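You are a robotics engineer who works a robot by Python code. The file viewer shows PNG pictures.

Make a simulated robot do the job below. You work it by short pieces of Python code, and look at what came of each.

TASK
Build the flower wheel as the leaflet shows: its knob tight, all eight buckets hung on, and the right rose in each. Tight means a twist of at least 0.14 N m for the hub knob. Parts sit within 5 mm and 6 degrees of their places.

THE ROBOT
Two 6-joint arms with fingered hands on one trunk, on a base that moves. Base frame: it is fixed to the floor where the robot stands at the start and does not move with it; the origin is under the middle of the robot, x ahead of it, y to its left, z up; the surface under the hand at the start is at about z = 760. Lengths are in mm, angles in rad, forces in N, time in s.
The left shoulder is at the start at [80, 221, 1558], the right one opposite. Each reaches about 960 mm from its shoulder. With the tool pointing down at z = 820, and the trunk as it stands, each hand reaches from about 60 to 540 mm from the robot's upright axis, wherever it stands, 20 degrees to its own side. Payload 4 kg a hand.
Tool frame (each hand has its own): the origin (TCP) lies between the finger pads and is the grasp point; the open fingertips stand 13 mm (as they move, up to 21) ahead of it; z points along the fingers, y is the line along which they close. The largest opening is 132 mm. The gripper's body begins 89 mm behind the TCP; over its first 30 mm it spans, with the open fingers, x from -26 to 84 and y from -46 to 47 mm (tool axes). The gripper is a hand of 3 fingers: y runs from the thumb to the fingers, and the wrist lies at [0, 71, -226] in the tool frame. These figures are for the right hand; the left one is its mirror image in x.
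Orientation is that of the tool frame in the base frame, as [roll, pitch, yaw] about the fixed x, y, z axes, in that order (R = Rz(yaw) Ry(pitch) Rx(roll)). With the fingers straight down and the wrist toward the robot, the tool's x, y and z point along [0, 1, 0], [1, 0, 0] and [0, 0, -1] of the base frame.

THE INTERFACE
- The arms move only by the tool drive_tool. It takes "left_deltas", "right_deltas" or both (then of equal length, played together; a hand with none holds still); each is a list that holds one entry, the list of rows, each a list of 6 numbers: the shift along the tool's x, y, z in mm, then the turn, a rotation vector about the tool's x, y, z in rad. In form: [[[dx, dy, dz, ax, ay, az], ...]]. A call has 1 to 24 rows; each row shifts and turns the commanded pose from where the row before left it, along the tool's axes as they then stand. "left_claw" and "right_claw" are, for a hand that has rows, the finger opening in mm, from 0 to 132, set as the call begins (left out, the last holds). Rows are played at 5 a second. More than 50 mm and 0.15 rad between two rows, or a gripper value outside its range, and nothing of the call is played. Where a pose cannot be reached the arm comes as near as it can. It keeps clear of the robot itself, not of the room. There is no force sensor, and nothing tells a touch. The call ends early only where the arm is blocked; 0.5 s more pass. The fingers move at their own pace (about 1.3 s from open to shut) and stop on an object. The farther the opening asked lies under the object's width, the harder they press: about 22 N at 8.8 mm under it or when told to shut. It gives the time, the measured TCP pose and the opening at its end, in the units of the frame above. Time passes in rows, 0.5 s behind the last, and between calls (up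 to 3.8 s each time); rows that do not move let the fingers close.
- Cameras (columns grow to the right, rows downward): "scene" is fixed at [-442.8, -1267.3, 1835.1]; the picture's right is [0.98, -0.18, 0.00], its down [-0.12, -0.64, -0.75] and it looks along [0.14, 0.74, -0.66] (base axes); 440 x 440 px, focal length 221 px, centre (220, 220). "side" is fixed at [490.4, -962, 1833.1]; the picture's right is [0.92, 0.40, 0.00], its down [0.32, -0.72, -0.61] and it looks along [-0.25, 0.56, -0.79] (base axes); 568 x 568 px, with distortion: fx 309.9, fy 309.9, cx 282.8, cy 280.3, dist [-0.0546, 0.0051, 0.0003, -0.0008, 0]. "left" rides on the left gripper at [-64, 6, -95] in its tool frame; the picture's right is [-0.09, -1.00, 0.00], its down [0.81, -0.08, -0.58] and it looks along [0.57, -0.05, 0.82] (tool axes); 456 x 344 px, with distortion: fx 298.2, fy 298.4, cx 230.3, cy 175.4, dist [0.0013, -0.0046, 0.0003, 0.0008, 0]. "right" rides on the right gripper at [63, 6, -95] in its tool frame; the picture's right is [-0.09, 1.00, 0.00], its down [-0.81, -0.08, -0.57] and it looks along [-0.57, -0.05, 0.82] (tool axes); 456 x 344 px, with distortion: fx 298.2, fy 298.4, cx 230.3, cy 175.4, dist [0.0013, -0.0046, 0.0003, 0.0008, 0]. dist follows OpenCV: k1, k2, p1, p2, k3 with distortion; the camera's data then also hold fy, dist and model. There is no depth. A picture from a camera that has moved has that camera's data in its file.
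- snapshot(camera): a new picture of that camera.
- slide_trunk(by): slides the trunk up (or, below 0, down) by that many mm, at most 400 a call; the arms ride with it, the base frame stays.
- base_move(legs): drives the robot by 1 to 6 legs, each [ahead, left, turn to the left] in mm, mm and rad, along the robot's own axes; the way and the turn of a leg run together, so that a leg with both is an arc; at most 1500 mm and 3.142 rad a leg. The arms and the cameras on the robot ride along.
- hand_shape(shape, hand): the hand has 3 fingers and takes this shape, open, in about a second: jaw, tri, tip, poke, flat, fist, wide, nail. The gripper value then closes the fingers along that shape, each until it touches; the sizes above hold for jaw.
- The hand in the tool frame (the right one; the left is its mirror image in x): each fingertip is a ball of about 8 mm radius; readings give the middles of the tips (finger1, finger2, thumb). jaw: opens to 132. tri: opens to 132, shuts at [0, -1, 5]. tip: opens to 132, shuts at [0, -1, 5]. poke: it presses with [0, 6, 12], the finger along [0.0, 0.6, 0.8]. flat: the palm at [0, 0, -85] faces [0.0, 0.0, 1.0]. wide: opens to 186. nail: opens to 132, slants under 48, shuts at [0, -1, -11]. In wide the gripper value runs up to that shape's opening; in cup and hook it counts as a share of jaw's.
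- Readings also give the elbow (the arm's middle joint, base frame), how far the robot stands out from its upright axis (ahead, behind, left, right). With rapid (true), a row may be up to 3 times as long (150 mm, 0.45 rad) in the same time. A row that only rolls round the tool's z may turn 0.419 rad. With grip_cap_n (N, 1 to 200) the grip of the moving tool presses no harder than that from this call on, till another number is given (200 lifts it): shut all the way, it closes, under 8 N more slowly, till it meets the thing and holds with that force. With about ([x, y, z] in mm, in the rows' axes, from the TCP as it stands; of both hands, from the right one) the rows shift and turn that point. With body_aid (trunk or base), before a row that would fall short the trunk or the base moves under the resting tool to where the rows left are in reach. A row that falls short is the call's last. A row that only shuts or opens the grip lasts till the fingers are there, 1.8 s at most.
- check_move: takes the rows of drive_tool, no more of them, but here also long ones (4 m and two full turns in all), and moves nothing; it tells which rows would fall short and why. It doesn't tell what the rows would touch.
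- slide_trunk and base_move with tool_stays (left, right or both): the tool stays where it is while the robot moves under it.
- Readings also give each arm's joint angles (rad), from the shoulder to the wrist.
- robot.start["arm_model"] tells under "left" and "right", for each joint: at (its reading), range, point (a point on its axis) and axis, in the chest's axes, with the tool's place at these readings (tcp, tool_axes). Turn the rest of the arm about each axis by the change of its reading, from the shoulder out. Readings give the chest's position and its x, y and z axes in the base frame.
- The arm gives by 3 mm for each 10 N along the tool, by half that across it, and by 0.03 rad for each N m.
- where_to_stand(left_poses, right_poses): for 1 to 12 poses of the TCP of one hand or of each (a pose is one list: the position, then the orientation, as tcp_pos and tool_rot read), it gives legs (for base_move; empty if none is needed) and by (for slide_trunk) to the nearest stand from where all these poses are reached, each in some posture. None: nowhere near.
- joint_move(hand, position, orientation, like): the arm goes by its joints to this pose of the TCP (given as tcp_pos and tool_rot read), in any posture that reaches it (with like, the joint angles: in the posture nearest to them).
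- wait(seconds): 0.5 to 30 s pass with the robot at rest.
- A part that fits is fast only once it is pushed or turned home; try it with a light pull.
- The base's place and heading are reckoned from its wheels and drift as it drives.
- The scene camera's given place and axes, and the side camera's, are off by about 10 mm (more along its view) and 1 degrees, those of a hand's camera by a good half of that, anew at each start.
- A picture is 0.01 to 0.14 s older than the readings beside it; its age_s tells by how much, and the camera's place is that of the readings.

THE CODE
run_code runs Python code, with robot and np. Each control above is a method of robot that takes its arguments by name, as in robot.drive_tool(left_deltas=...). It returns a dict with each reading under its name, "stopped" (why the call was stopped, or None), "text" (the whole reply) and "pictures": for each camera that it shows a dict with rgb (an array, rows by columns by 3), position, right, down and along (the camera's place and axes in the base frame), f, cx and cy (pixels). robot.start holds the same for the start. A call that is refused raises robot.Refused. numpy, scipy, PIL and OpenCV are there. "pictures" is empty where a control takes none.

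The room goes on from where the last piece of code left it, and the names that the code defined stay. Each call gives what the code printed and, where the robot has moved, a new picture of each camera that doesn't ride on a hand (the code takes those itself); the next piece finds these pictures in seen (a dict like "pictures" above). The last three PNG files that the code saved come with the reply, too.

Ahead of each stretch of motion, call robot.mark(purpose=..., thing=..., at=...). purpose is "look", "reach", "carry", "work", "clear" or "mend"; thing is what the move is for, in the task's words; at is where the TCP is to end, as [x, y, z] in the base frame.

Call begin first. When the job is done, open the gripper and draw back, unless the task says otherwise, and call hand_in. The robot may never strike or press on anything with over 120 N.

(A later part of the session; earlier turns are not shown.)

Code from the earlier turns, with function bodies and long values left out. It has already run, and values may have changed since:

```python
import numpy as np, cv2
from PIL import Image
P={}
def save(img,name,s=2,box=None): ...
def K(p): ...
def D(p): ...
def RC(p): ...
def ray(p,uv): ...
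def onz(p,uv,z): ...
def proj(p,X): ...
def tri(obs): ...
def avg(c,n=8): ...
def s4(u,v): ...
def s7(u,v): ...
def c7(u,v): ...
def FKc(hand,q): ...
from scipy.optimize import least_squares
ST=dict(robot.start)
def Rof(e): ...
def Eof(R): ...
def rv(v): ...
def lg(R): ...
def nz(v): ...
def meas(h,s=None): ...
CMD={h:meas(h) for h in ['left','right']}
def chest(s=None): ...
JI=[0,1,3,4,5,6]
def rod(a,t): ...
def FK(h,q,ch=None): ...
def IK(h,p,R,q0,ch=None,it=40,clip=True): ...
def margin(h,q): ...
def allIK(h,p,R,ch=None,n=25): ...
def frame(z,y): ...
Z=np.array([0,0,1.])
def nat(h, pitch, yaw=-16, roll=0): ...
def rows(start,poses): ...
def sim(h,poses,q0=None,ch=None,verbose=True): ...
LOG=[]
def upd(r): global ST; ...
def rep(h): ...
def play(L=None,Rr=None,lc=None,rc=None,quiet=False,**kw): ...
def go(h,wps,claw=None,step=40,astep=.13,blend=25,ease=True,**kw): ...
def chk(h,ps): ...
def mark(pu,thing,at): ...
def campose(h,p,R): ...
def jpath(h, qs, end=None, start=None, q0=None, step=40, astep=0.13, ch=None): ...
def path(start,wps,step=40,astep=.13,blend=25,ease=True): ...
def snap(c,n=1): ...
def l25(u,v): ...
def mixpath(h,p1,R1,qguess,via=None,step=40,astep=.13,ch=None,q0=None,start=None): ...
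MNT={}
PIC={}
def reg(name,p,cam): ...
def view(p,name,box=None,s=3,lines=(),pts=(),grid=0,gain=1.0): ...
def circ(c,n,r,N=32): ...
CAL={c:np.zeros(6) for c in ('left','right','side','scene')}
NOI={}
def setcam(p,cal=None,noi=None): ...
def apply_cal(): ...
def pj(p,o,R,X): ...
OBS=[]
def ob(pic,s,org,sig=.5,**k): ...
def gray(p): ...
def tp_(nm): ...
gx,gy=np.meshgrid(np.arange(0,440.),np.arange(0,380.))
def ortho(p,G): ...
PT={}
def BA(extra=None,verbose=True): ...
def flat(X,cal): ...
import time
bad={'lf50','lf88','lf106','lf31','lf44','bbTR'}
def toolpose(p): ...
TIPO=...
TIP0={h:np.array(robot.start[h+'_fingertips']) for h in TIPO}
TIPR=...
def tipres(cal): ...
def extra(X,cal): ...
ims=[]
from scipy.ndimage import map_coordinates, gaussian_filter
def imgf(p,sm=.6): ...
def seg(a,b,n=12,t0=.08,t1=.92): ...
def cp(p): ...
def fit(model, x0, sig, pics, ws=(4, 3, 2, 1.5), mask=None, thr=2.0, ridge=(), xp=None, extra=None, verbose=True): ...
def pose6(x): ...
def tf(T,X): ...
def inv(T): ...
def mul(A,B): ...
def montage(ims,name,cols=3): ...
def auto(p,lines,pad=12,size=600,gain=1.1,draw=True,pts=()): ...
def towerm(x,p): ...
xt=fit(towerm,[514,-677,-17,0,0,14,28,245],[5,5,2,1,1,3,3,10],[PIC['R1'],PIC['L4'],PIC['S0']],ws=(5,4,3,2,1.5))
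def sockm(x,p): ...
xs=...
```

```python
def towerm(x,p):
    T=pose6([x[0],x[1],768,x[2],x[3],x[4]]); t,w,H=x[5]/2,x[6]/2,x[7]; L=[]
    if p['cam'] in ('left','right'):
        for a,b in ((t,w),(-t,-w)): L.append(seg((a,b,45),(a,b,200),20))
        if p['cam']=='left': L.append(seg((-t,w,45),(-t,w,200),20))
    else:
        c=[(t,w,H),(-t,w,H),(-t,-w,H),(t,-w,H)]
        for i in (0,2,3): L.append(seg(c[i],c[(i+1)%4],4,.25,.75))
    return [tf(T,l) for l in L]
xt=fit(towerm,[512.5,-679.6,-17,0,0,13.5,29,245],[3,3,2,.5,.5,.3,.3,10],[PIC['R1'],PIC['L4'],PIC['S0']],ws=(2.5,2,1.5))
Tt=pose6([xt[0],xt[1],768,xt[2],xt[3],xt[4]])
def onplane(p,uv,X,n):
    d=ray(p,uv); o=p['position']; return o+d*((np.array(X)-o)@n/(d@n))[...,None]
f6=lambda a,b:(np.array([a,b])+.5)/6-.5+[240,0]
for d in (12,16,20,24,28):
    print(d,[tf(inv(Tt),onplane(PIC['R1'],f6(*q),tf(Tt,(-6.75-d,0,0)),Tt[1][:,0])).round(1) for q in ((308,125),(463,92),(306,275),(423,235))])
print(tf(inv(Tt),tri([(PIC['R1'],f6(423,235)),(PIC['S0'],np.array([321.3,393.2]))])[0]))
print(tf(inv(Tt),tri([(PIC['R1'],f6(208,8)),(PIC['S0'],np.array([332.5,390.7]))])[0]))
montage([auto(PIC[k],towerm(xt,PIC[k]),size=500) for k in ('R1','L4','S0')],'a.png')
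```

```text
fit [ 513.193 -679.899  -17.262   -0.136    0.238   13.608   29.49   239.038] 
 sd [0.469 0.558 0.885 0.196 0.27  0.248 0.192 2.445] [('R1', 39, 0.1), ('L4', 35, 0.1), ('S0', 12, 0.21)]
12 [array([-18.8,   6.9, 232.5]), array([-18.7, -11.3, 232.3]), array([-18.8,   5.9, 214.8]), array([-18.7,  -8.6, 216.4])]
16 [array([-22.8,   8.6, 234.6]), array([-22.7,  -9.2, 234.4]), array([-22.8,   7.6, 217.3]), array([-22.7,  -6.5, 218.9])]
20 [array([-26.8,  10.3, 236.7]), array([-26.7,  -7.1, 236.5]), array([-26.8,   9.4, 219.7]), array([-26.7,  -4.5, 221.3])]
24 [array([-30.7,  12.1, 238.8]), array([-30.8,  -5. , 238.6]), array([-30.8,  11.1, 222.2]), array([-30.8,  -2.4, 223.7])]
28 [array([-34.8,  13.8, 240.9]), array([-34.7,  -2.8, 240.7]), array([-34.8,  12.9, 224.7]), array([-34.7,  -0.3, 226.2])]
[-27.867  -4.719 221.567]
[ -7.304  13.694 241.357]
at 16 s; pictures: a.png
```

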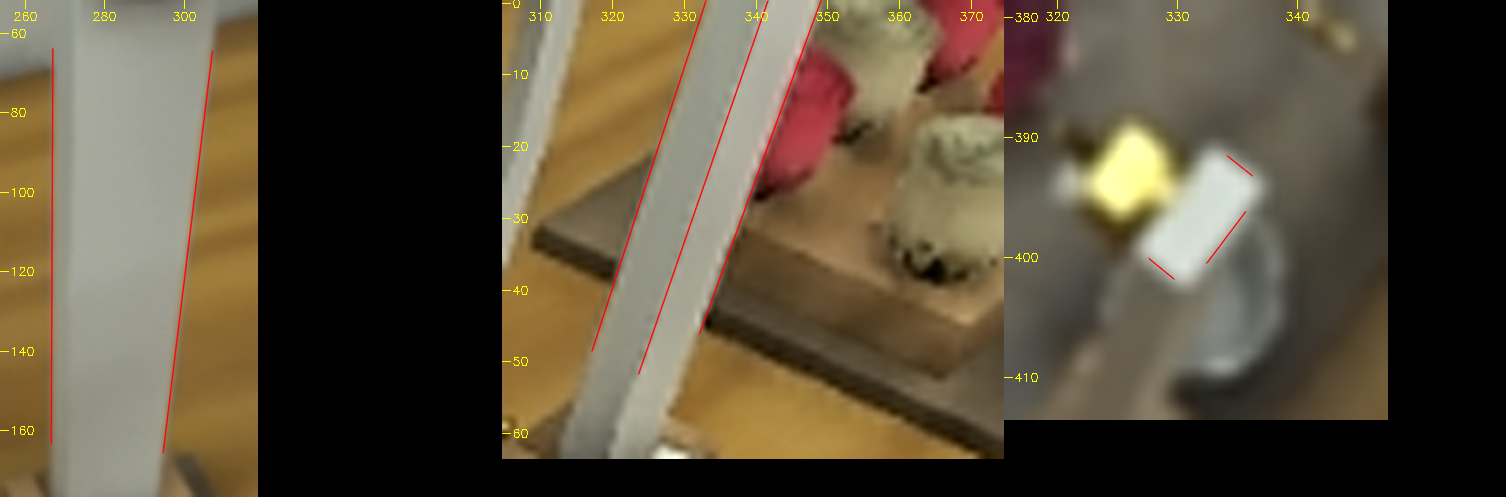

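```python
def hd(y): y=np.radians(y); return np.array([np.cos(y),np.sin(y),0])
SK=np.array([xs[0],xs[1],835.3]); SKyaw=xs[3]; U=hd(SKyaw); V=hd(SKyaw+90)
for yaw in (-60,-70,-80):
  for pit in (5,20):
    p=SK-hd(yaw)*160; p[2]=870+pit*2; R=nat('left',pit,yaw); q,e=IK('left',p,R,ST['left_joint angles']); print(yaw,pit,p.round(),q[JI].round(2),round(e,3),proj(campose('left',p,R),SK).round())
Rg=nat('right',9,xt[2]); pg=tf(Tt,(0,0,127))-Rg[:,2]*5; ppre=pg-hd(xt[2])*65+Z*8
ps=path(CMD['right'],[(ppre,Rg),(pg,Rg)]); Q,E=sim('right',ps); print(FK('right',Q[-1])[2])
```

```text
-60 5 [602. 168. 880.] [ 0.36  0.42  0.87  1.33 -2.01 -0.3 ] 0.068 [226.  96.]
-60 20 [602. 168. 910.] [ 0.34  0.35  1.24  1.27 -2.01  0.09] 0.112 [227.  74.]
-70 5 [627. 179. 880.] [ 0.35  0.68  0.45  1.14 -2.01 -0.55] 0.061 [226.  96.]
-70 20 [627. 179. 910.] [ 0.33  0.58  0.87  1.14 -2.01 -0.13] 0.255 [227.  74.]
-80 5 [654. 187. 880.] [ 0.33  0.74  0.43  1.01 -2.01 -0.61] 0.237 [226.  96.]
-80 20 [654. 187. 910.] [ 0.3   0.81  0.48  0.93 -2.01 -0.41] 0.131 [227.  74.]
right n 7 maxerr 0.0001 minmargin 0.36 maxstep 0.22 qend [ 1.166  0.359  0.     1.056  1.451 -1.551 -0.053]
[[  78.356 -220.904 1462.967]
 [  78.4   -220.897 1359.366]
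 [  94.113 -257.242 1254.09 ]
 [ 144.513 -374.581 1021.609]
 [ 184.808 -468.605  967.188]
 [ 275.274 -679.781  931.092]
 [ 339.198 -652.485  922.719]]
at 16 s; pictures: none, as the robot has not moved
```

```python
pLw=np.array([605,205,905.]);RLw=nat('left',10,-42)
psL=path(CMD['left'],[(np.array([540,60,975.]),nat('left',13,-50)),(pLw,RLw)]); Q,E=sim('left',psL); print(proj(campose('left',pLw,RLw),SK))
assert E.max()<2e-3
psR=path(CMD['right'],[(ppre,Rg)],step=16)
mark('reach','tower',ppre)
play(L=psL,Rr=psR,rc=70)
def shot(name,c,n=4):
    p=reg(name,avg(c,n),c); p['st']=dict(ST); p['cmd']=CMD.get(c); apply_cal()
    if c in MNT:
        tp,tR=toolpose(p); print(name,'cam-tool minus cmd',(tp-CMD[c][0]).round(1),(lg(tR@CMD[c][1].T)*1000).round(1))
    return p
R2=shot('R2','right');L5=shot('L5','left')
view(R2,'a.png',s=2.5,lines=towerm(xt,R2)); view(L5,'b.png',s=2.5,lines=sockm(xs,L5))
```

```text
left n 12 maxerr 0.0000 minmargin 0.15 maxstep 0.13 qend [ 0.426  0.192  0.     1.33   1.417 -1.855  0.023]
[306.099 102.659]
left t 19.0 pos [606.8 204.9 910.7] err [ 1.8 -0.1  5.7] rot err [ 0.002  0.004 -0.003] gap 132.0 q [ 0.428  0.188  0.     1.351  1.421 -1.862  0.04 ]
right t 19.0 pos [ 447.3 -658.   903.7] err [ 0.302  1.014 -0.081] rot err [0.001 0.    0.003] gap 69.4 q [ 1.278  0.218  0.     1.285  1.443 -1.672  0.019]
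R2 cam-tool minus cmd [ 1.5  1.2 -0.3] [-0.   0.3  2.5]
L5 cam-tool minus cmd [ 1.4 -1.5  4.1] [ 3.3  1.2 -1.4]
at 19 s; pictures: scene, side, a.png, b.png
```

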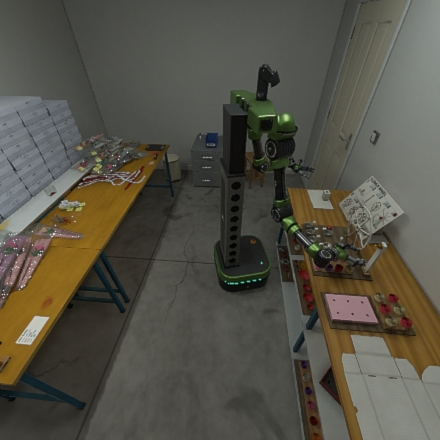

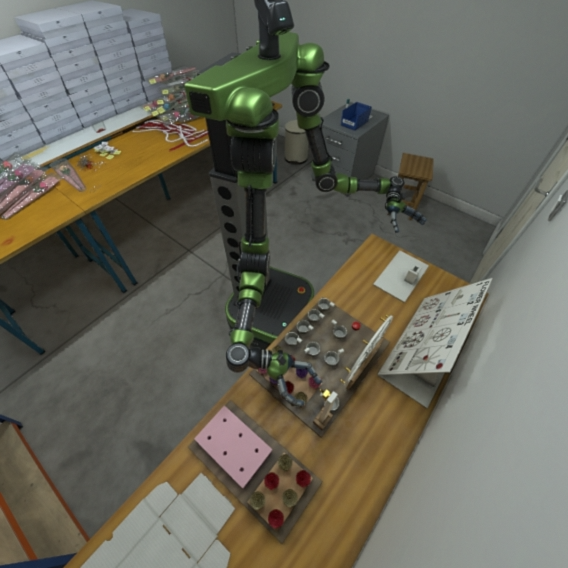

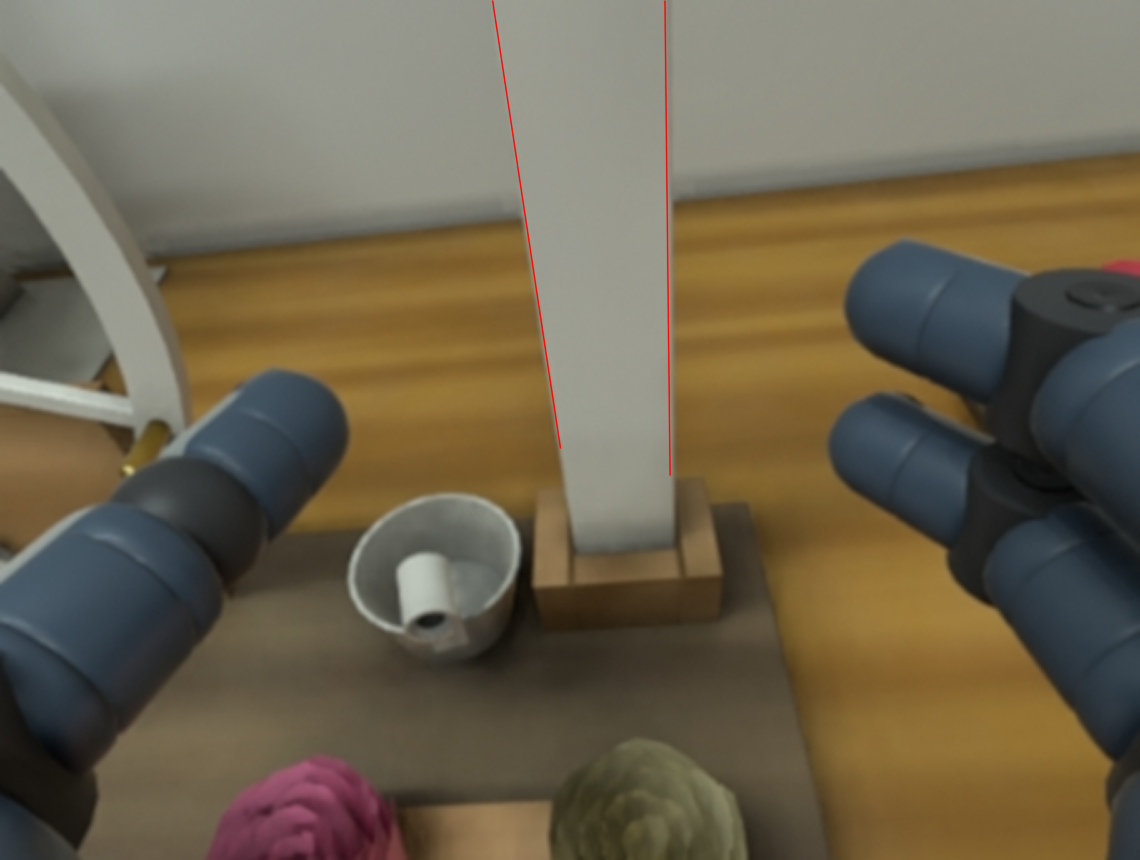

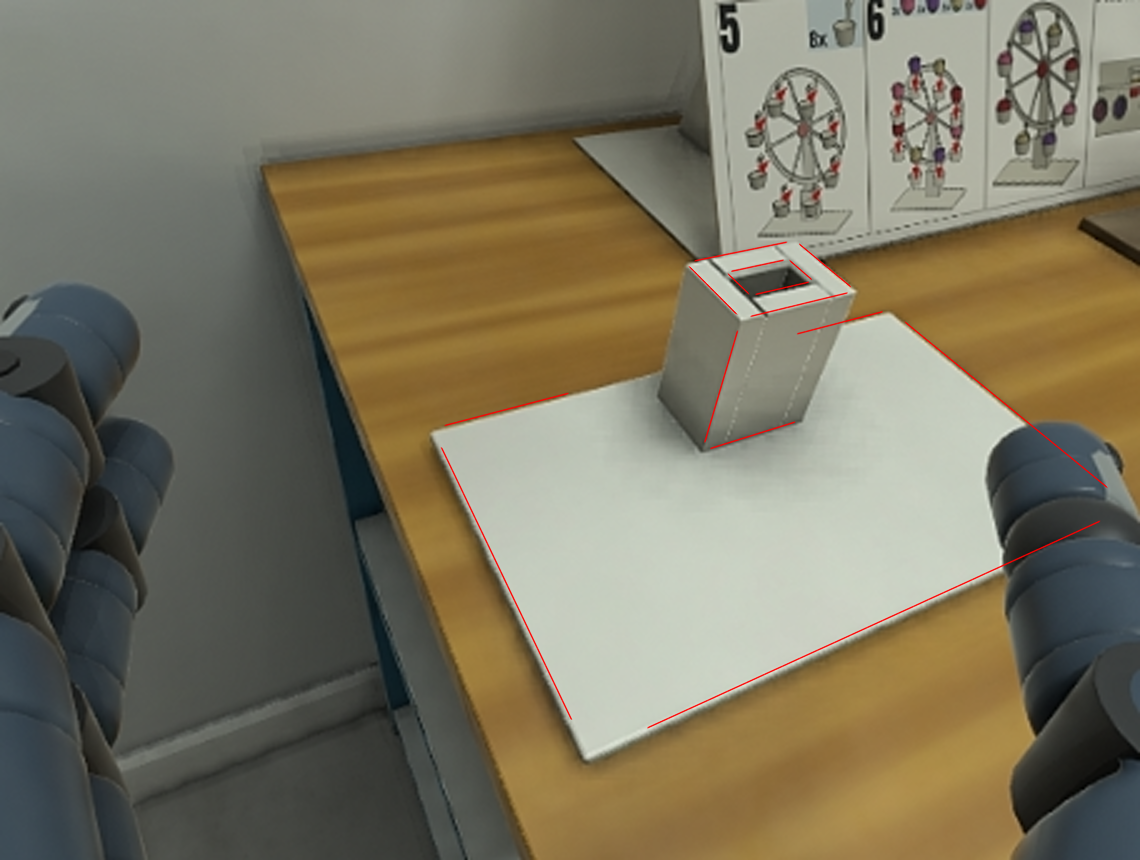

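```python
def sil(T,p,t,w):
    c=np.array([(t,w),(-t,w),(-t,-w),(t,-w)]); o=tf(inv(T),p['position'])[:2]; d=c-o; a=(d[:,1]*(-o[0])-d[:,0]*(-o[1]))/(d@(-o)); return c[a.argmin()],c[a.argmax()]
def towerm(x,p):
    T=pose6([x[0],x[1],768,x[2],x[3],x[4]]); t,w,H=x[5]/2,x[6]/2,x[7]; L=[]
    if p['cam'] in ('left','right'):
        for a,b in sil(T,p,t,w): L.append(seg((a,b,45),(a,b,200),30))
        if p['cam']=='left': L.append(seg((-t,w,45),(-t,w,200),20))
    else:
        c=[(t,w,H),(-t,w,H),(-t,-w,H),(t,-w,H)]
        for i in (0,2,3): L.append(seg(c[i],c[(i+1)%4],4,.25,.75))
    return [tf(T,l) for l in L]
xt=fit(towerm,xt,[2,2,1,.3,.3,.3,.3,3],[PIC['R1'],R2,PIC['L4'],PIC['S0']],ws=(2.5,2,1.5))
print(onz(R2,l25(577,551),798),onz(R2,l25(675,547),798),onz(R2,l25(533,587),798),onz(R2,l25(722,574),798))
def est(h,p):
    a,Ra=toolpose(p); b,Rb=meas(h); return a*.65+b*.35,Ra@rv(lg(Ra.T@Rb)*.35)
def sync(h,p): CMD[h]=est(h,p)
sync('right',R2); sync('left',L5)
Tt=pose6([xt[0],xt[1],768,xt[2],xt[3],xt[4]])
Rg=nat('right',9,xt[2]); pg=tf(Tt,(0,0,127))-Rg[:,2]*4.5
mark('reach','tower',pg)
go('right',[(pg,Rg)],claw=52,step=20)
play(Rr=[CMD['right']],rc=0,grip_cap_n=30)
print(ST['right_fingertips'])
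R3=shot('R3','right'); view(R3,'a.png',s=2.5,lines=towerm(xt,R3))
```

```text
fit [ 513.696 -681.151  -15.791   -0.308    0.299   13.685   29.623  239.469] 
 sd [0.367 0.248 0.639 0.105 0.187 0.237 0.116 1.772] [('R1', 59, 0.21), ('R2', 51, 0.15), ('L4', 47, 0.34), ('S0', 12, 0.21)]
[ 508.829 -665.203  798.   ] [ 499.537 -692.141  798.   ] [ 501.441 -649.696  798.   ] [ 486.044 -700.442  798.   ]
right t 20.6 pos [ 509.1 -678.9  894.3] err [-1.143  0.564 -1.4  ] rot err [ 0.003  0.003 -0.007] gap 51.6 q [ 1.176  0.365  0.     1.051  1.45  -1.578 -0.056]
right t 22.3 pos [ 509.4 -679.   894.1] err [-0.843  0.464 -1.6  ] rot err [ 0.004  0.001 -0.011] gap 26.3 q [ 1.175  0.365  0.     1.052  1.45  -1.574 -0.054]
[[12.4, 19.9, 4.9], [-12.1, 20.5, 5.8], [-0.1, -21.1, 3.1]]
R3 cam-tool minus cmd [-1.6 -1.  -1.4] [ -0.5   1.6 -11.7]
at 22 s; pictures: scene, side, a.png
```

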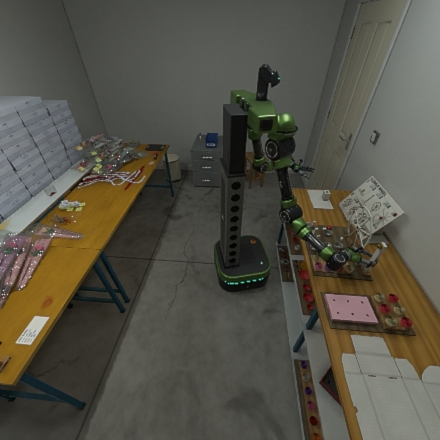

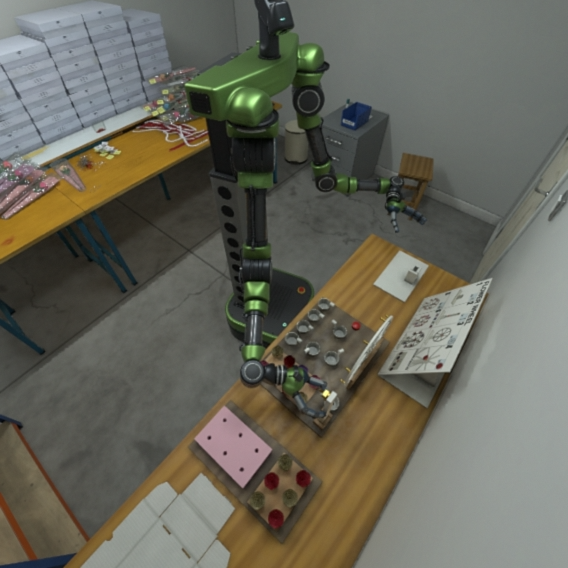

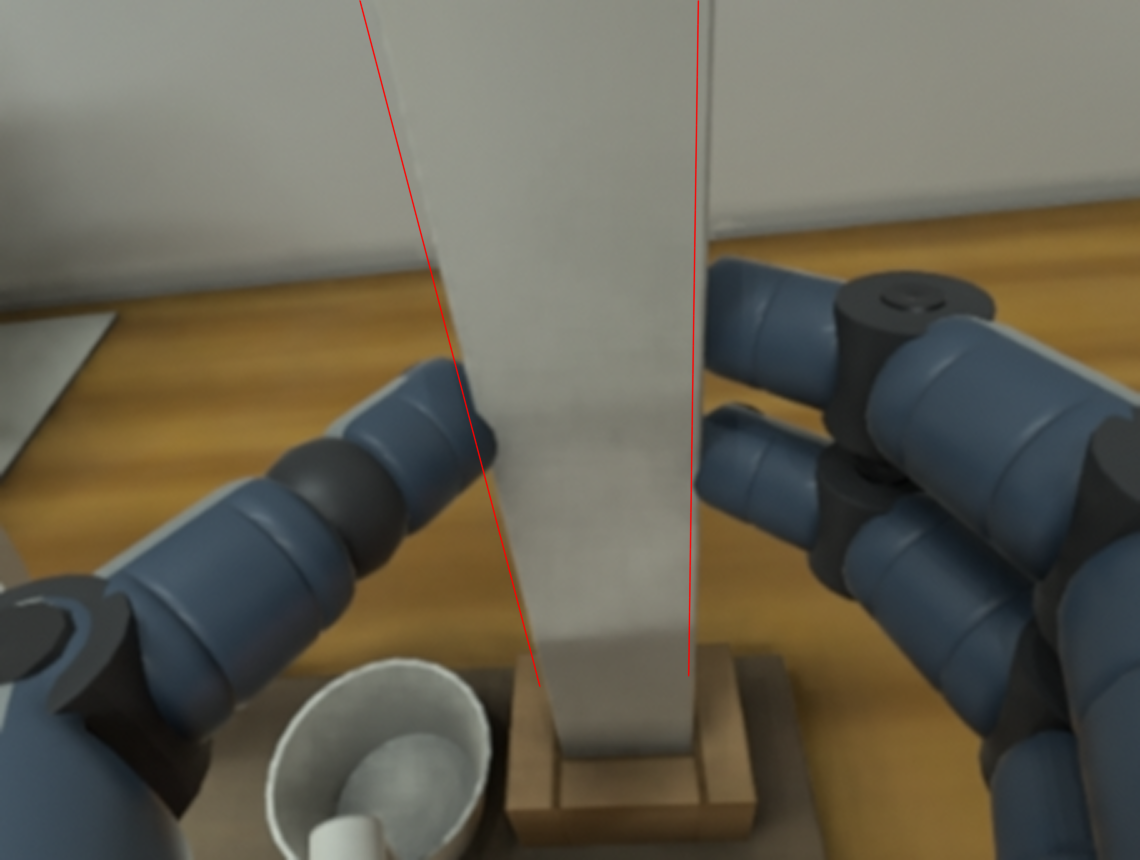

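```python
def towerh(x,p):
    # tower in world, general pose; x=[px,py,pz(foot),yaw,roll,pitch,t,w]
    T=pose6(x); t,w=x[6]/2,x[7]/2; L=[]
    for a,b in sil(T,p,t,w): L.append(seg((a,b,3),(a,b,100),25)); L.append(seg((a,b,150),(a,b,205),12))
    L.append(seg((-t,w,0),(-t,-w,0),12,.12,.88))
    return [tf(T,l) for l in L]
p0,R0=CMD['right']
mark('carry','tower',[677,30,985])
go('right',[(p0+Z*45,R0),(p0+Z*85-U*12,R0)],step=18)
print(ST['right_fingertips'])
R4=shot('R4','right')
xh=fit(towerh,[*(tf(Tt,(0,-1,0))+Z*85-U*12),-17,0,0,13.7,29.6],[3,3,3,2,1,1,.05,.05],[R4],ws=(6,4,2,1.5))
view(R4,'a.png',s=2.5,lines=towerh(xh,R4))
```

```text
right t 24.1 pos [ 496.7 -675.6  981.9] err [-1.988  0.625  1.2  ] rot err [ 0.003 -0.005 -0.004] gap 26.3 q [ 1.196  0.311  0.     1.381  1.463 -1.635  0.215]
[[12.4, 19.9, 4.9], [-12.1, 20.5, 5.8], [-0.1, -21.1, 3.1]]
R4 cam-tool minus cmd [-1.8  1.1  1.1] [ 0.4 -3.8 -0.3]
fit [ 502.078 -676.413  857.689  -15.759    0.041   -0.261   13.7     29.609] 
 sd [0.476 0.183 1.28  0.899 0.062 0.317 0.05  0.05 ] [('R4', 68, 0.12)]
at 24 s; pictures: scene, side, a.png
```

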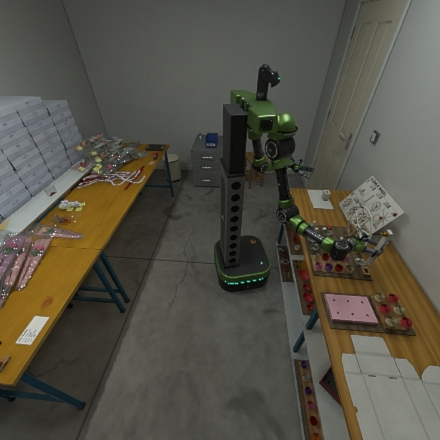

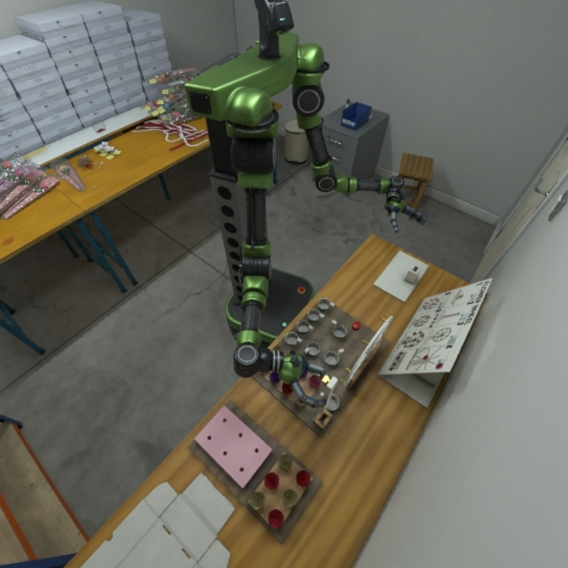

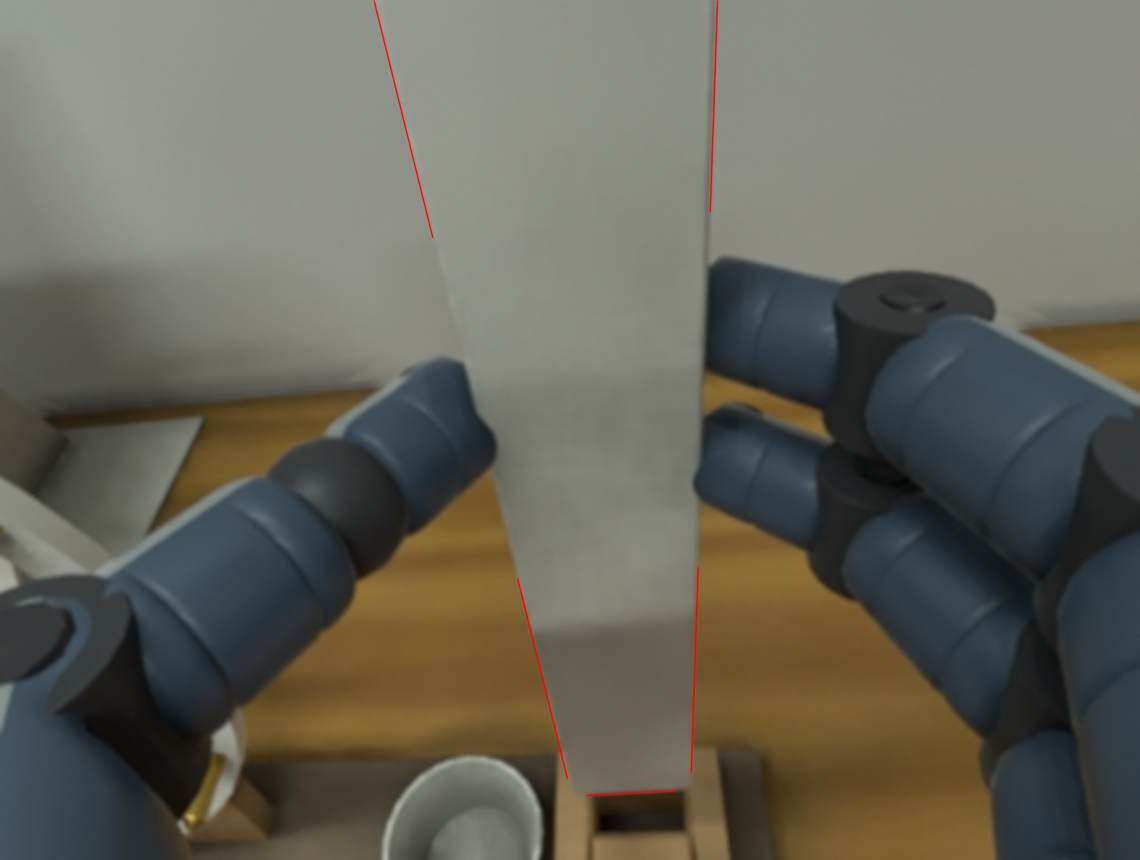

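```python
sync('right',R4)
G_t=mul(inv(CMD['right']),pose6(xh)); print(G_t)
Tgoal=(SK+Z*13,rv([0,0,np.radians(SKyaw)])); Hg=mul(Tgoal,inv(G_t)); print(Hg[0])
Rm_=Hg[1]
ps=path(CMD['right'],[(np.array([455,-610,992.]),Rm_),(np.array([490,-420,997.]),Rm_),(np.array([560,-200,1000.]),Rm_),(Hg[0]+[-8,-15,22],Rm_),Hg],step=42)
Q,E=sim('right',ps); print(Q[:,4:]); assert E.max()<2e-3
mark('carry','tower',Hg[0])
play(Rr=ps)
R5=shot('R5','right');L6=shot('L6','left')
xh=np.r_[Tgoal[0],SKyaw,0,0,13.7,29.6]
view(R5,'a.png',s=2.5,lines=towerh(xh,R5)+sockm(xs,R5)); view(L6,'b.png',s=2.5,lines=towerh(xh,L6)+sockm(xs,L6))
```

```text
(array([-121.863,   -0.059,   24.232]), array([[ 0.157, -0.002,  0.988],
       [-0.002, -1.   , -0.002],
       [ 0.988, -0.002, -0.157]]))
[676.937  29.995 972.457]
right n 20 maxerr 0.0001 minmargin 0.34 maxstep 0.25 qend [-0.589  0.151  0.     1.567 -0.544 -0.312  2.216]
[[ 1.463 -1.645  0.244]
 [ 1.468 -1.668  0.294]
 [ 1.465 -1.646  0.325]
 [ 1.452 -1.591  0.345]
 [ 1.435 -1.523  0.359]
 [ 1.413 -1.44   0.368]
 [ 1.386 -1.338  0.378]
 [ 1.351 -1.209  0.394]
 [ 1.305 -1.061  0.423]
 [ 1.24  -0.903  0.476]
 [ 1.144 -0.744  0.563]
 [ 0.999 -0.601  0.701]
 [ 0.793 -0.49   0.9  ]
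 [ 0.552 -0.422  1.136]
 [ 0.303 -0.388  1.379]
 [ 0.074 -0.375  1.602]
 [-0.122 -0.372  1.793]
 [-0.29  -0.371  1.958]
 [-0.454 -0.343  2.123]
 [-0.544 -0.312  2.216]]
right t 27.4 pos [ 533.1 -293.1  995.6] err [-143.837 -323.095   23.143] rot err [ 0.    -0.    -0.005] gap 25.9 q [ 0.349 -0.401  0.     2.175  1.215 -0.833  0.492]
R5 cam-tool minus cmd [-143.8 -323.7   22.9] [-1.5 -0.4 -3. ]
L6 cam-tool minus cmd [ 0.9 -0.8 -0.6] [-1.6  1.4  2. ]
at 27 s; pictures: scene, side, a.png, b.png
```

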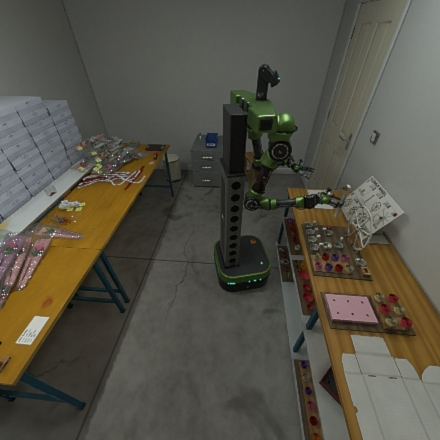

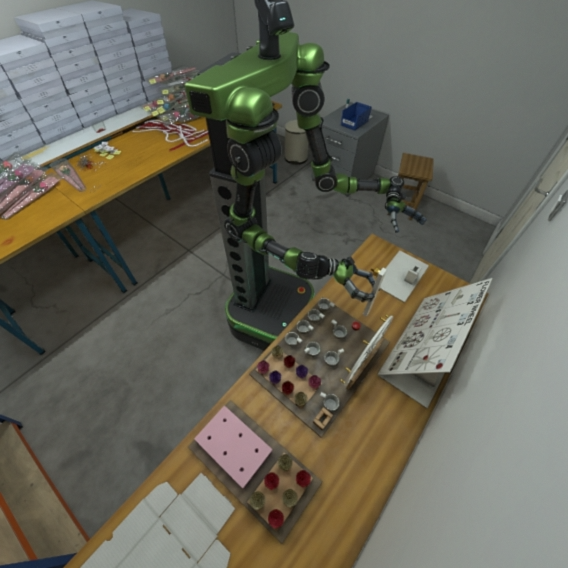

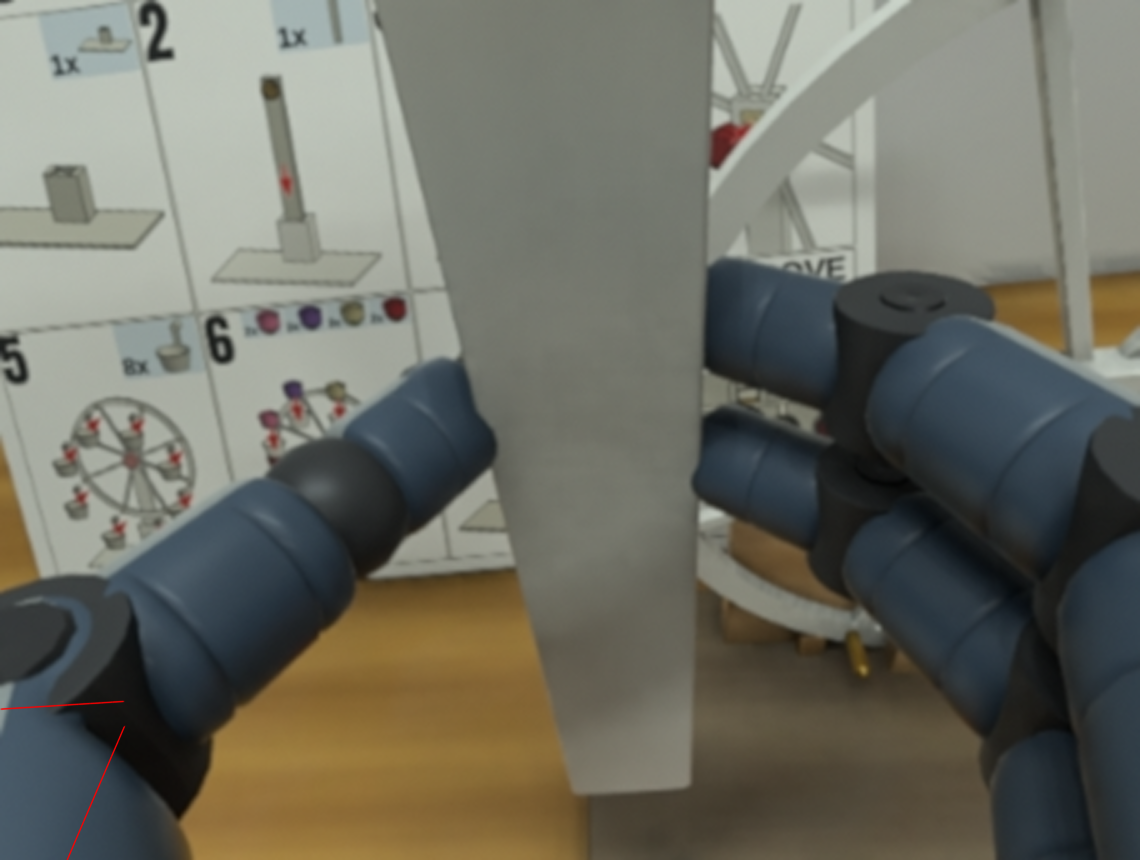

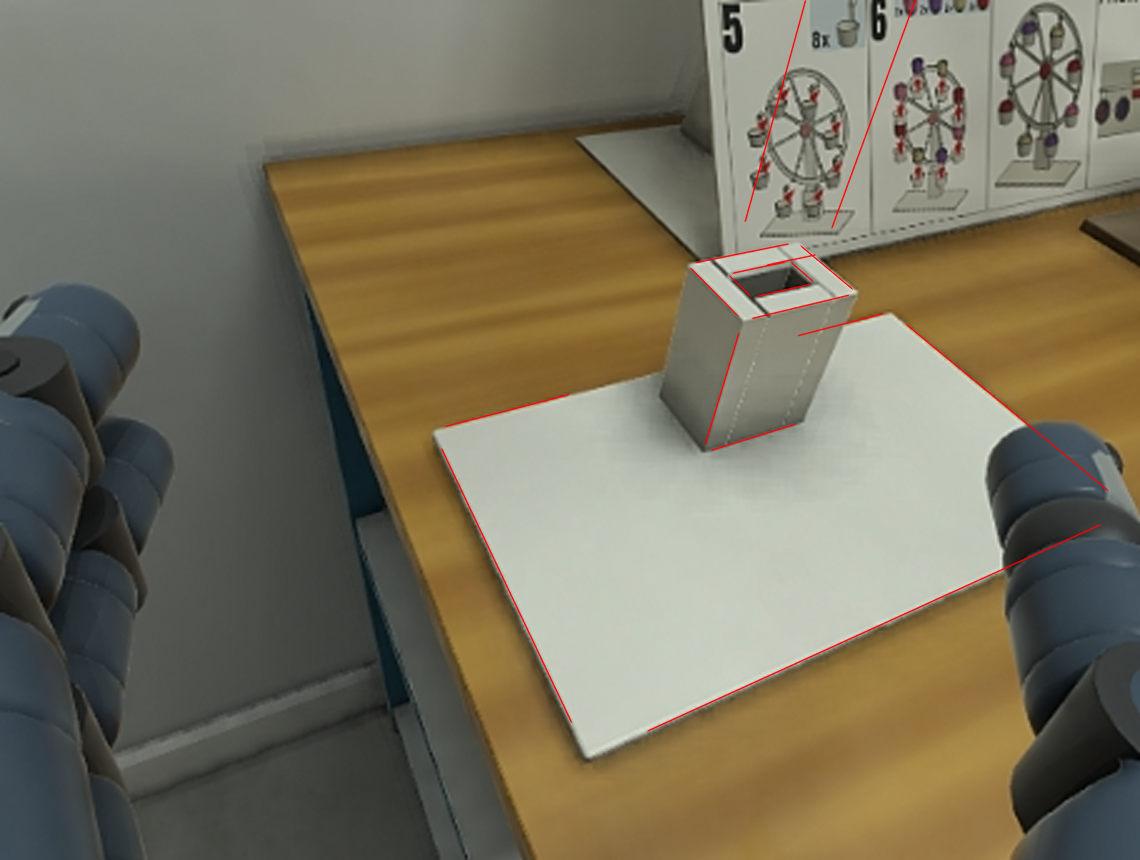

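```python
print(LOG[-1]['text'])
sync('right',R5)
ps=path(CMD['right'],[(Hg[0]+[-8,-15,22],Rm_),Hg],step=42); chk('right',ps)
Q,E=sim('right',ps)
for q in [ST['right_joint angles']]+list(Q): print(np.array(q),FK('right',q)[2][3].round())
```

```text
clock: 27.4
left_tcp_pos: [606.7, 205.6, 910.2]
left_tool_rot: [-3.134, 1.394, 2.417]
left_finger_gap: 132.0
left_shape: jaw
left_fingertips: [[-12.1, 73.8, 4.1], [12.2, 73.8, 5.0], [-0.1, -74.8, 3.6]]
left_joint angles: [0.428, 0.188, 0.0, 1.354, 1.421, -1.861, 0.045]
left_elbow: [180.2, 266.1, 996.5]
right_tcp_pos: [533.1, -293.1, 995.6]
right_tool_rot: [-3.128, -1.413, -0.294]
right_finger_gap: 25.9
right_shape: jaw
right_fingertips: [[12.4, 19.9, 4.9], [-12.1, 20.5, 5.8], [-0.1, -21.1, 3.1]]
right_joint angles: [0.349, -0.401, 0.0, 2.175, 1.215, -0.833, 0.492]
right_elbow: [-26.1, -182.7, 1000.2]
right hand out of reach, approached as far as the arm can: row 11 (row 11: the arm would meet the robot's body; short by 26.0 mm and 0.0 rad)
right joints allow a turn about the tool's z of: [0.0, -4.712]
trunk travel left (down, up): [-611.0, 229.0]
robot x, y, heading: [4.9, -1.1, -0.002]
stands out: [674.0, 290.0, 457.0, 363.0]
chest position: [1.6, -0.2, 1358.3]
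chest axes: [[1.0, 0.0, -0.0016], [0.0, 1.0, -0.0003], [0.0016, 0.0003, 1.0]]
every row is in reach
right fingertips at the last pose, as now bent (base frame): [[676.0, 9.0, 984.0], [672.0, 10.0, 960.0], [683.0, 49.0, 972.0]]
right n 10 maxerr 0.0001 minmargin 0.41 maxstep 0.25 qend [-0.586  0.152  0.     1.569 -0.53  -0.313  2.203]
[ 0.349 -0.401  0.     2.175  1.215 -0.833  0.492] [ -27. -182.  999.]
[ 0.246 -0.381  0.     2.161  1.147 -0.744  0.559] [ -23. -195.  996.]
[ 0.085 -0.353  0.     2.14   1.012 -0.609  0.688] [ -15. -212.  994.]
[-0.06  -0.308  0.     2.107  0.828 -0.503  0.867] [   1. -225.  990.]
[-0.187 -0.25   0.     2.06   0.6   -0.431  1.089] [  23. -231.  986.]
[-0.295 -0.183  0.     2.002  0.352 -0.39   1.332] [  48. -229.  983.]
[-0.386 -0.109  0.     1.931  0.115 -0.373  1.564] [  75. -221.  982.]
[-0.462 -0.03   0.     1.848 -0.094 -0.369  1.767] [ 102. -208.  983.]
[-0.527  0.055  0.     1.753 -0.273 -0.37   1.943] [ 129. -191.  986.]
[-0.575  0.131  0.     1.633 -0.442 -0.345  2.112] [ 151. -173.  992.]
[-0.586  0.152  0.     1.569 -0.53  -0.313  2.203] [ 157. -168.  994.]
at 27 s; pictures: scene, side
```

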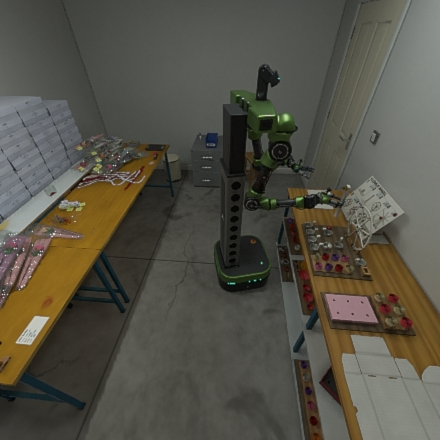

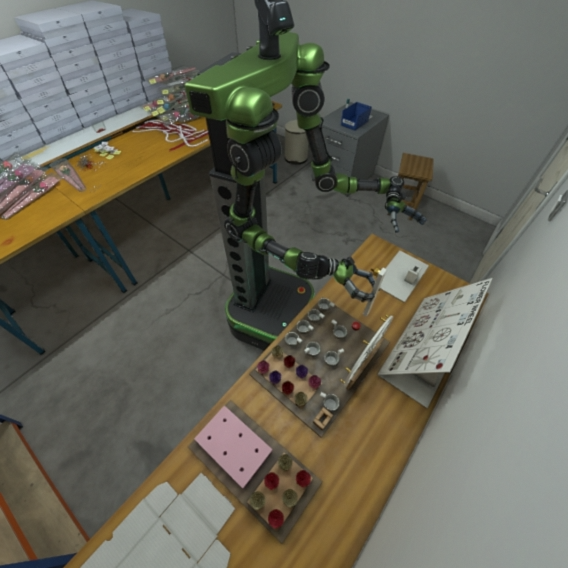

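```python
def play(L=None,Rr=None,lc=None,rc=None,quiet=False,check=True,**kw):
    n=max(len(L or []),len(Rr or [])); seq={}
    for h,ps in (('left',L),('right',Rr)):
        if ps: seq[h]=list(ps)+[ps[-1]]*(n-len(ps))
    if check and n>1:
        k=int(np.ceil(n/24)); t=robot.check_move(**{h+'_deltas':[rows(CMD[h],seq[h][::-1][::k][::-1])] for h in seq})['text']
        if 'every row is in reach' not in t: print(t); raise RuntimeError('check failed')
    nch=int(np.ceil(n/24)); sz=int(np.ceil(n/nch))
    for i in range(0,n,sz):
        a=dict(kw)
        for h in seq:
            a[h+'_deltas']=[rows(CMD[h],seq[h][i:i+sz])]
            c=lc if h=='left' else rc
            if c is not None: a[h+'_claw']=float(c)
        r=upd(robot.drive_tool(**a))
        for h in seq: CMD[h]=seq[h][min(i+sz,n)-1]
        LOG.append(dict(ST))
        odd=[l for l in r['text'].split('\n') if not any(l.startswith(k) for k in ('clock','left_','right_','trunk travel','robot x','stands out','chest '))]
        if odd: print(odd)
        if r.get('stopped') or 'out of reach' in r['text']:
            for h in seq: rep(h)
            raise RuntimeError('stopped')
    if not quiet:
        for h in seq: rep(h)
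    return r
mark('carry','tower',Hg[0])
play(Rr=ps)
R6=shot('R6','right');L6=shot('L6','left')
xh=np.r_[Tgoal[0],SKyaw,0,0,13.7,29.6]
view(R6,'a.png',s=2.5,lines=towerh(xh,R6)+sockm(xs,R6)); view(L6,'b.png',(230,0,400,190),s=5,lines=towerh(xh,L6)+sockm(xs,L6))
```

```text
["right joints allow a turn about the tool's z of: [0.0, -5.76]"]
right t 30.0 pos [676.   30.3 975.9] err [-0.937  0.305  3.443] rot err [-0.001  0.001  0.   ] gap 25.9 q [-0.593  0.141  0.     1.595 -0.529 -0.328  2.199]
R6 cam-tool minus cmd [-0.4 -0.7  3.1] [-3.7  1.4  0.5]
L6 cam-tool minus cmd [ 0.7 -0.4 -0.6] [-2.1  1.3  2.1]
at 30 s; pictures: scene, side, a.png, b.png
```

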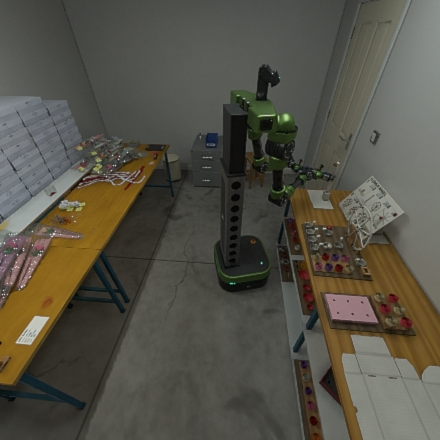

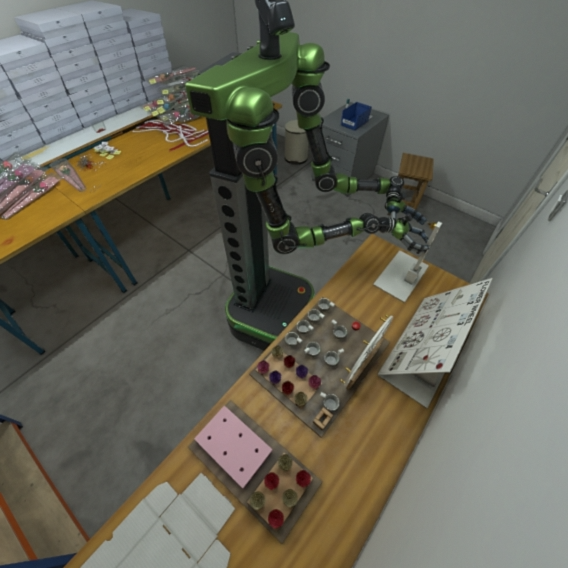

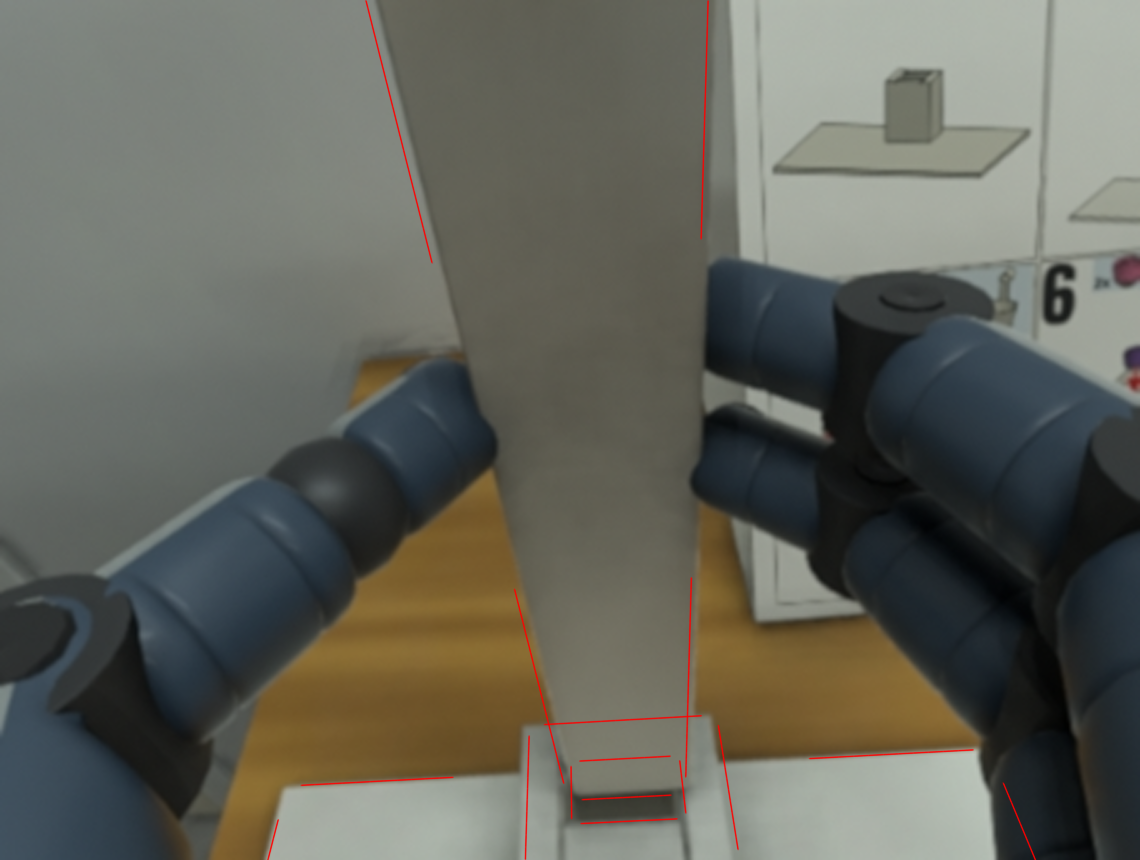

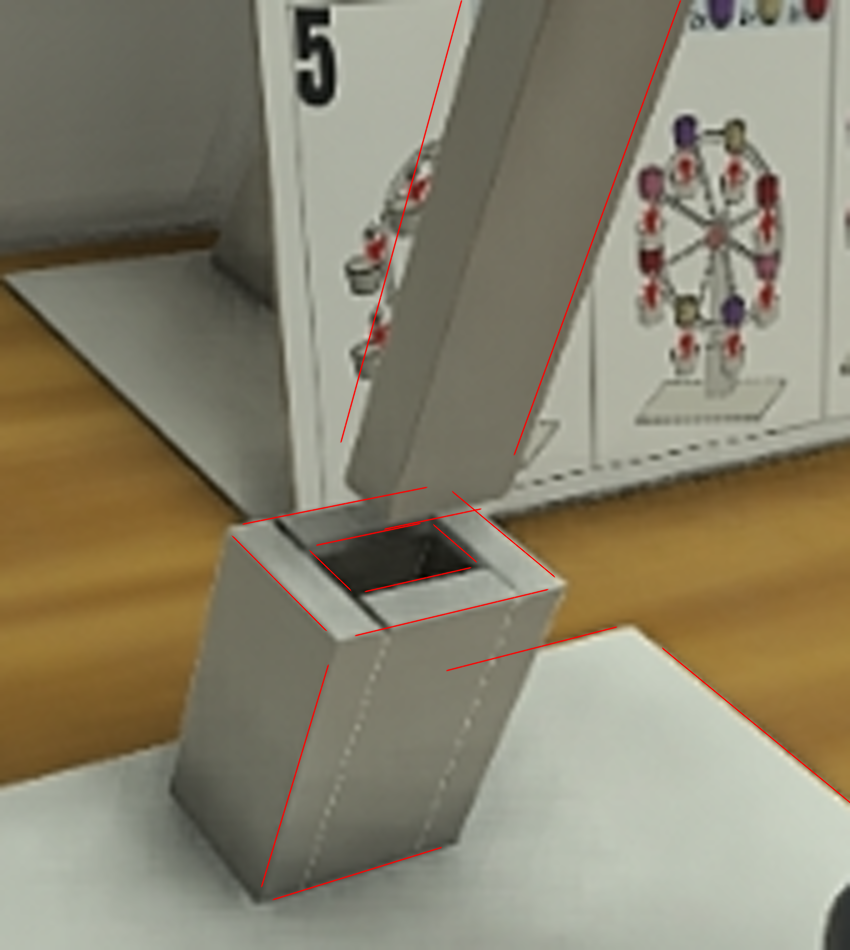

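```python
A_,B_,C_=PT['leafTL'],PT['leafTR'],PT['leafBL']
LF=np.array([PT[n] for n in PT if n[:2]=='lf' and any(o[1]==n for o in OBS)]); cen=LF.mean(0); nrm=np.linalg.svd(LF-cen)[2][2]
ex=nz((B_-A_)-nrm*((B_-A_)@nrm)); ey=np.cross(nrm,ex); ey*=np.sign(ey@(C_-A_)); A_=A_-nrm*((A_-cen)@nrm)
G=A_+gx[...,None]*ex+gy[...,None]*ey
ref0=ortho(PIC['L3'],G); cs2=cv2.goodFeaturesToTrack(cv2.GaussianBlur(ref0,(0,0),1),90,.02,20,blockSize=9).reshape(-1,2).astype(int)
cs2=[(x,y) for x,y in cs2 if 14<x<400 and 14<y<290]
REFUV=[proj(PIC['L3'],A_+x*ex+y*ey) for x,y in cs2]
def leafobs(k,sm=1.3,mx=14):
    o=np.pad(cv2.GaussianBlur(ortho(PIC[k],G),(0,0),1),20); ref=np.pad(cv2.GaussianBlur(ref0,(0,0),sm),20); got=[]
    for i,(x,y) in enumerate(cs2):
        T=ref[y+10:y+31,x+10:x+31]; W=o[y+4:y+37,x+4:x+37]
        if (W==0).any(): continue
        m=cv2.matchTemplate(W,T,cv2.TM_CCOEFF_NORMED); j,l=np.unravel_index(m.argmax(),m.shape)
        if m.max()>.94 and 0<j<12 and 0<l<12:
            dx=l-6+.5*(m[j,l-1]-m[j,l+1])/(m[j,l-1]-2*m[j,l]+m[j,l+1]); dy=j-6+.5*(m[j-1,l]-m[j+1,l])/(m[j-1,l]-2*m[j,l]+m[j+1,l])
            got.append((i,dx,dy,m.max()))
    if not got: return
    g=np.array(got); md=np.median(g[:,1:3],0); g=g[np.linalg.norm(g[:,1:3]-md,axis=1)<2.5]; g=g[np.argsort(-g[:,3])][:mx]; print(k,len(g),md)
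    for i,dx,dy,_ in g:
        i=int(i);x,y=cs2[i]; nm='lg%d'%i
        if not any(o_[1]==nm for o_ in OBS): OBS.append(('L3',nm,REFUV[i],.3))
        OBS.append((k,nm,proj(PIC[k],A_+(x+dx)*ex+(y+dy)*ey),.35))
for k in ('R5','R6','L5'): leafobs(k,1.6)
ob('R6',2.5,(0,0),plFL=(284,788),sTL=(523,727),sTR=(711,716),leafBL=(757,620))
ob('L5',2.5,(0,0),plFL=(431,433),plNL=(587,759),plFR=(892,313),sTL=(686,265),sBL=(741,320),sBR=(857,291),sTR=(797,241),footL=(704,450),footR=(803,421),trayFL=(1080,222))
ob('R2',2.5,(0,0),trayFR=(748,503),holdFL=(533,587),s8=(427,592),standB=(166,267))
ob('R3',2.5,(0,0),trayFR=(783,657),holdFL=(506,808),standB=(118,313))
ob('R4',2.5,(0,0),trayFR=(760,748),standB=(202,418))
ob('R5',2.5,(0,0),p247=(861,665))
# sparse, faster BA
import scipy.optimize as so
_ls=least_squares
t=time.time();BA(extra);print(time.time()-t)
```

```text
R5 14 [-1.048  1.582]
R6 4 [-2.644  0.074]
L5 14 [-1.298  1.635]
left [-0.682 -4.795  1.555] [-0.844 -4.651  5.547] sd [0.4 0.4 0.5] [1.8 1.5 1.1]
right [-1.933  0.681 12.134] [ 6.678 -0.508  0.117] sd [0.5 0.5 0.5] [2.7 2.1 1.3]
side [-2.968  3.275 -3.832] [-2.256  9.246 -5.895] sd [4.3 4.1 3.3] [3.6 3.5 2.9]
scene [0. 0. 0.] [0. 0. 0.] sd [ 8.  8. 15.] [17. 17. 17.]
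L1 rms 0.24 [-0.1  0.1  0.6] [ 0.1 -0.2 -0. ] []
L2 rms 0.25 [0.3 0.3 0. ] [0.  0.1 0.5] [('sBR', [-1.9, -0.6])]
L3 rms 0.10 [ 0.3  0.1 -0.7] [0.  0.7 0.9] []
L4 rms 0.26 [-0.3  0.4  0.2] [ 0.5  0.  -0.5] [('lipBL', [-0.3, 1.6])]
L5 rms 0.22 [ 0.2 -0.1 -0.1] [-0.5 -0.6 -0.4] []
R1 rms 0.42 [ 0.  -0.4 -0.2] [-0.9  0.3 -0.3] []
R2 rms 0.18 [-0.2 -0.2 -0.2] [-0.2  0.6 -0.2] []
R3 rms 0.36 [0.1 0.5 0.4] [ 0.5 -0.8  1.3] []
R4 rms 0.52 [ 0.1 -0.  -0.2] [-0.1 -0.1 -1. ] []
R5 rms 0.11 [-0.3 -0.2  0.3] [ 0.5 -0.4 -0.9] []
R6 rms 0.18 [-0.2 -0.3 -0.2] [-0.1  0.6  0.4] []
S0 rms 0.44 [-0. -0. -0.] [ 0. -0. -0.] [('leafBR', [0.7, -2.0])]
23.617875814437866
at 30 s; pictures: none, as the robot has not moved
```

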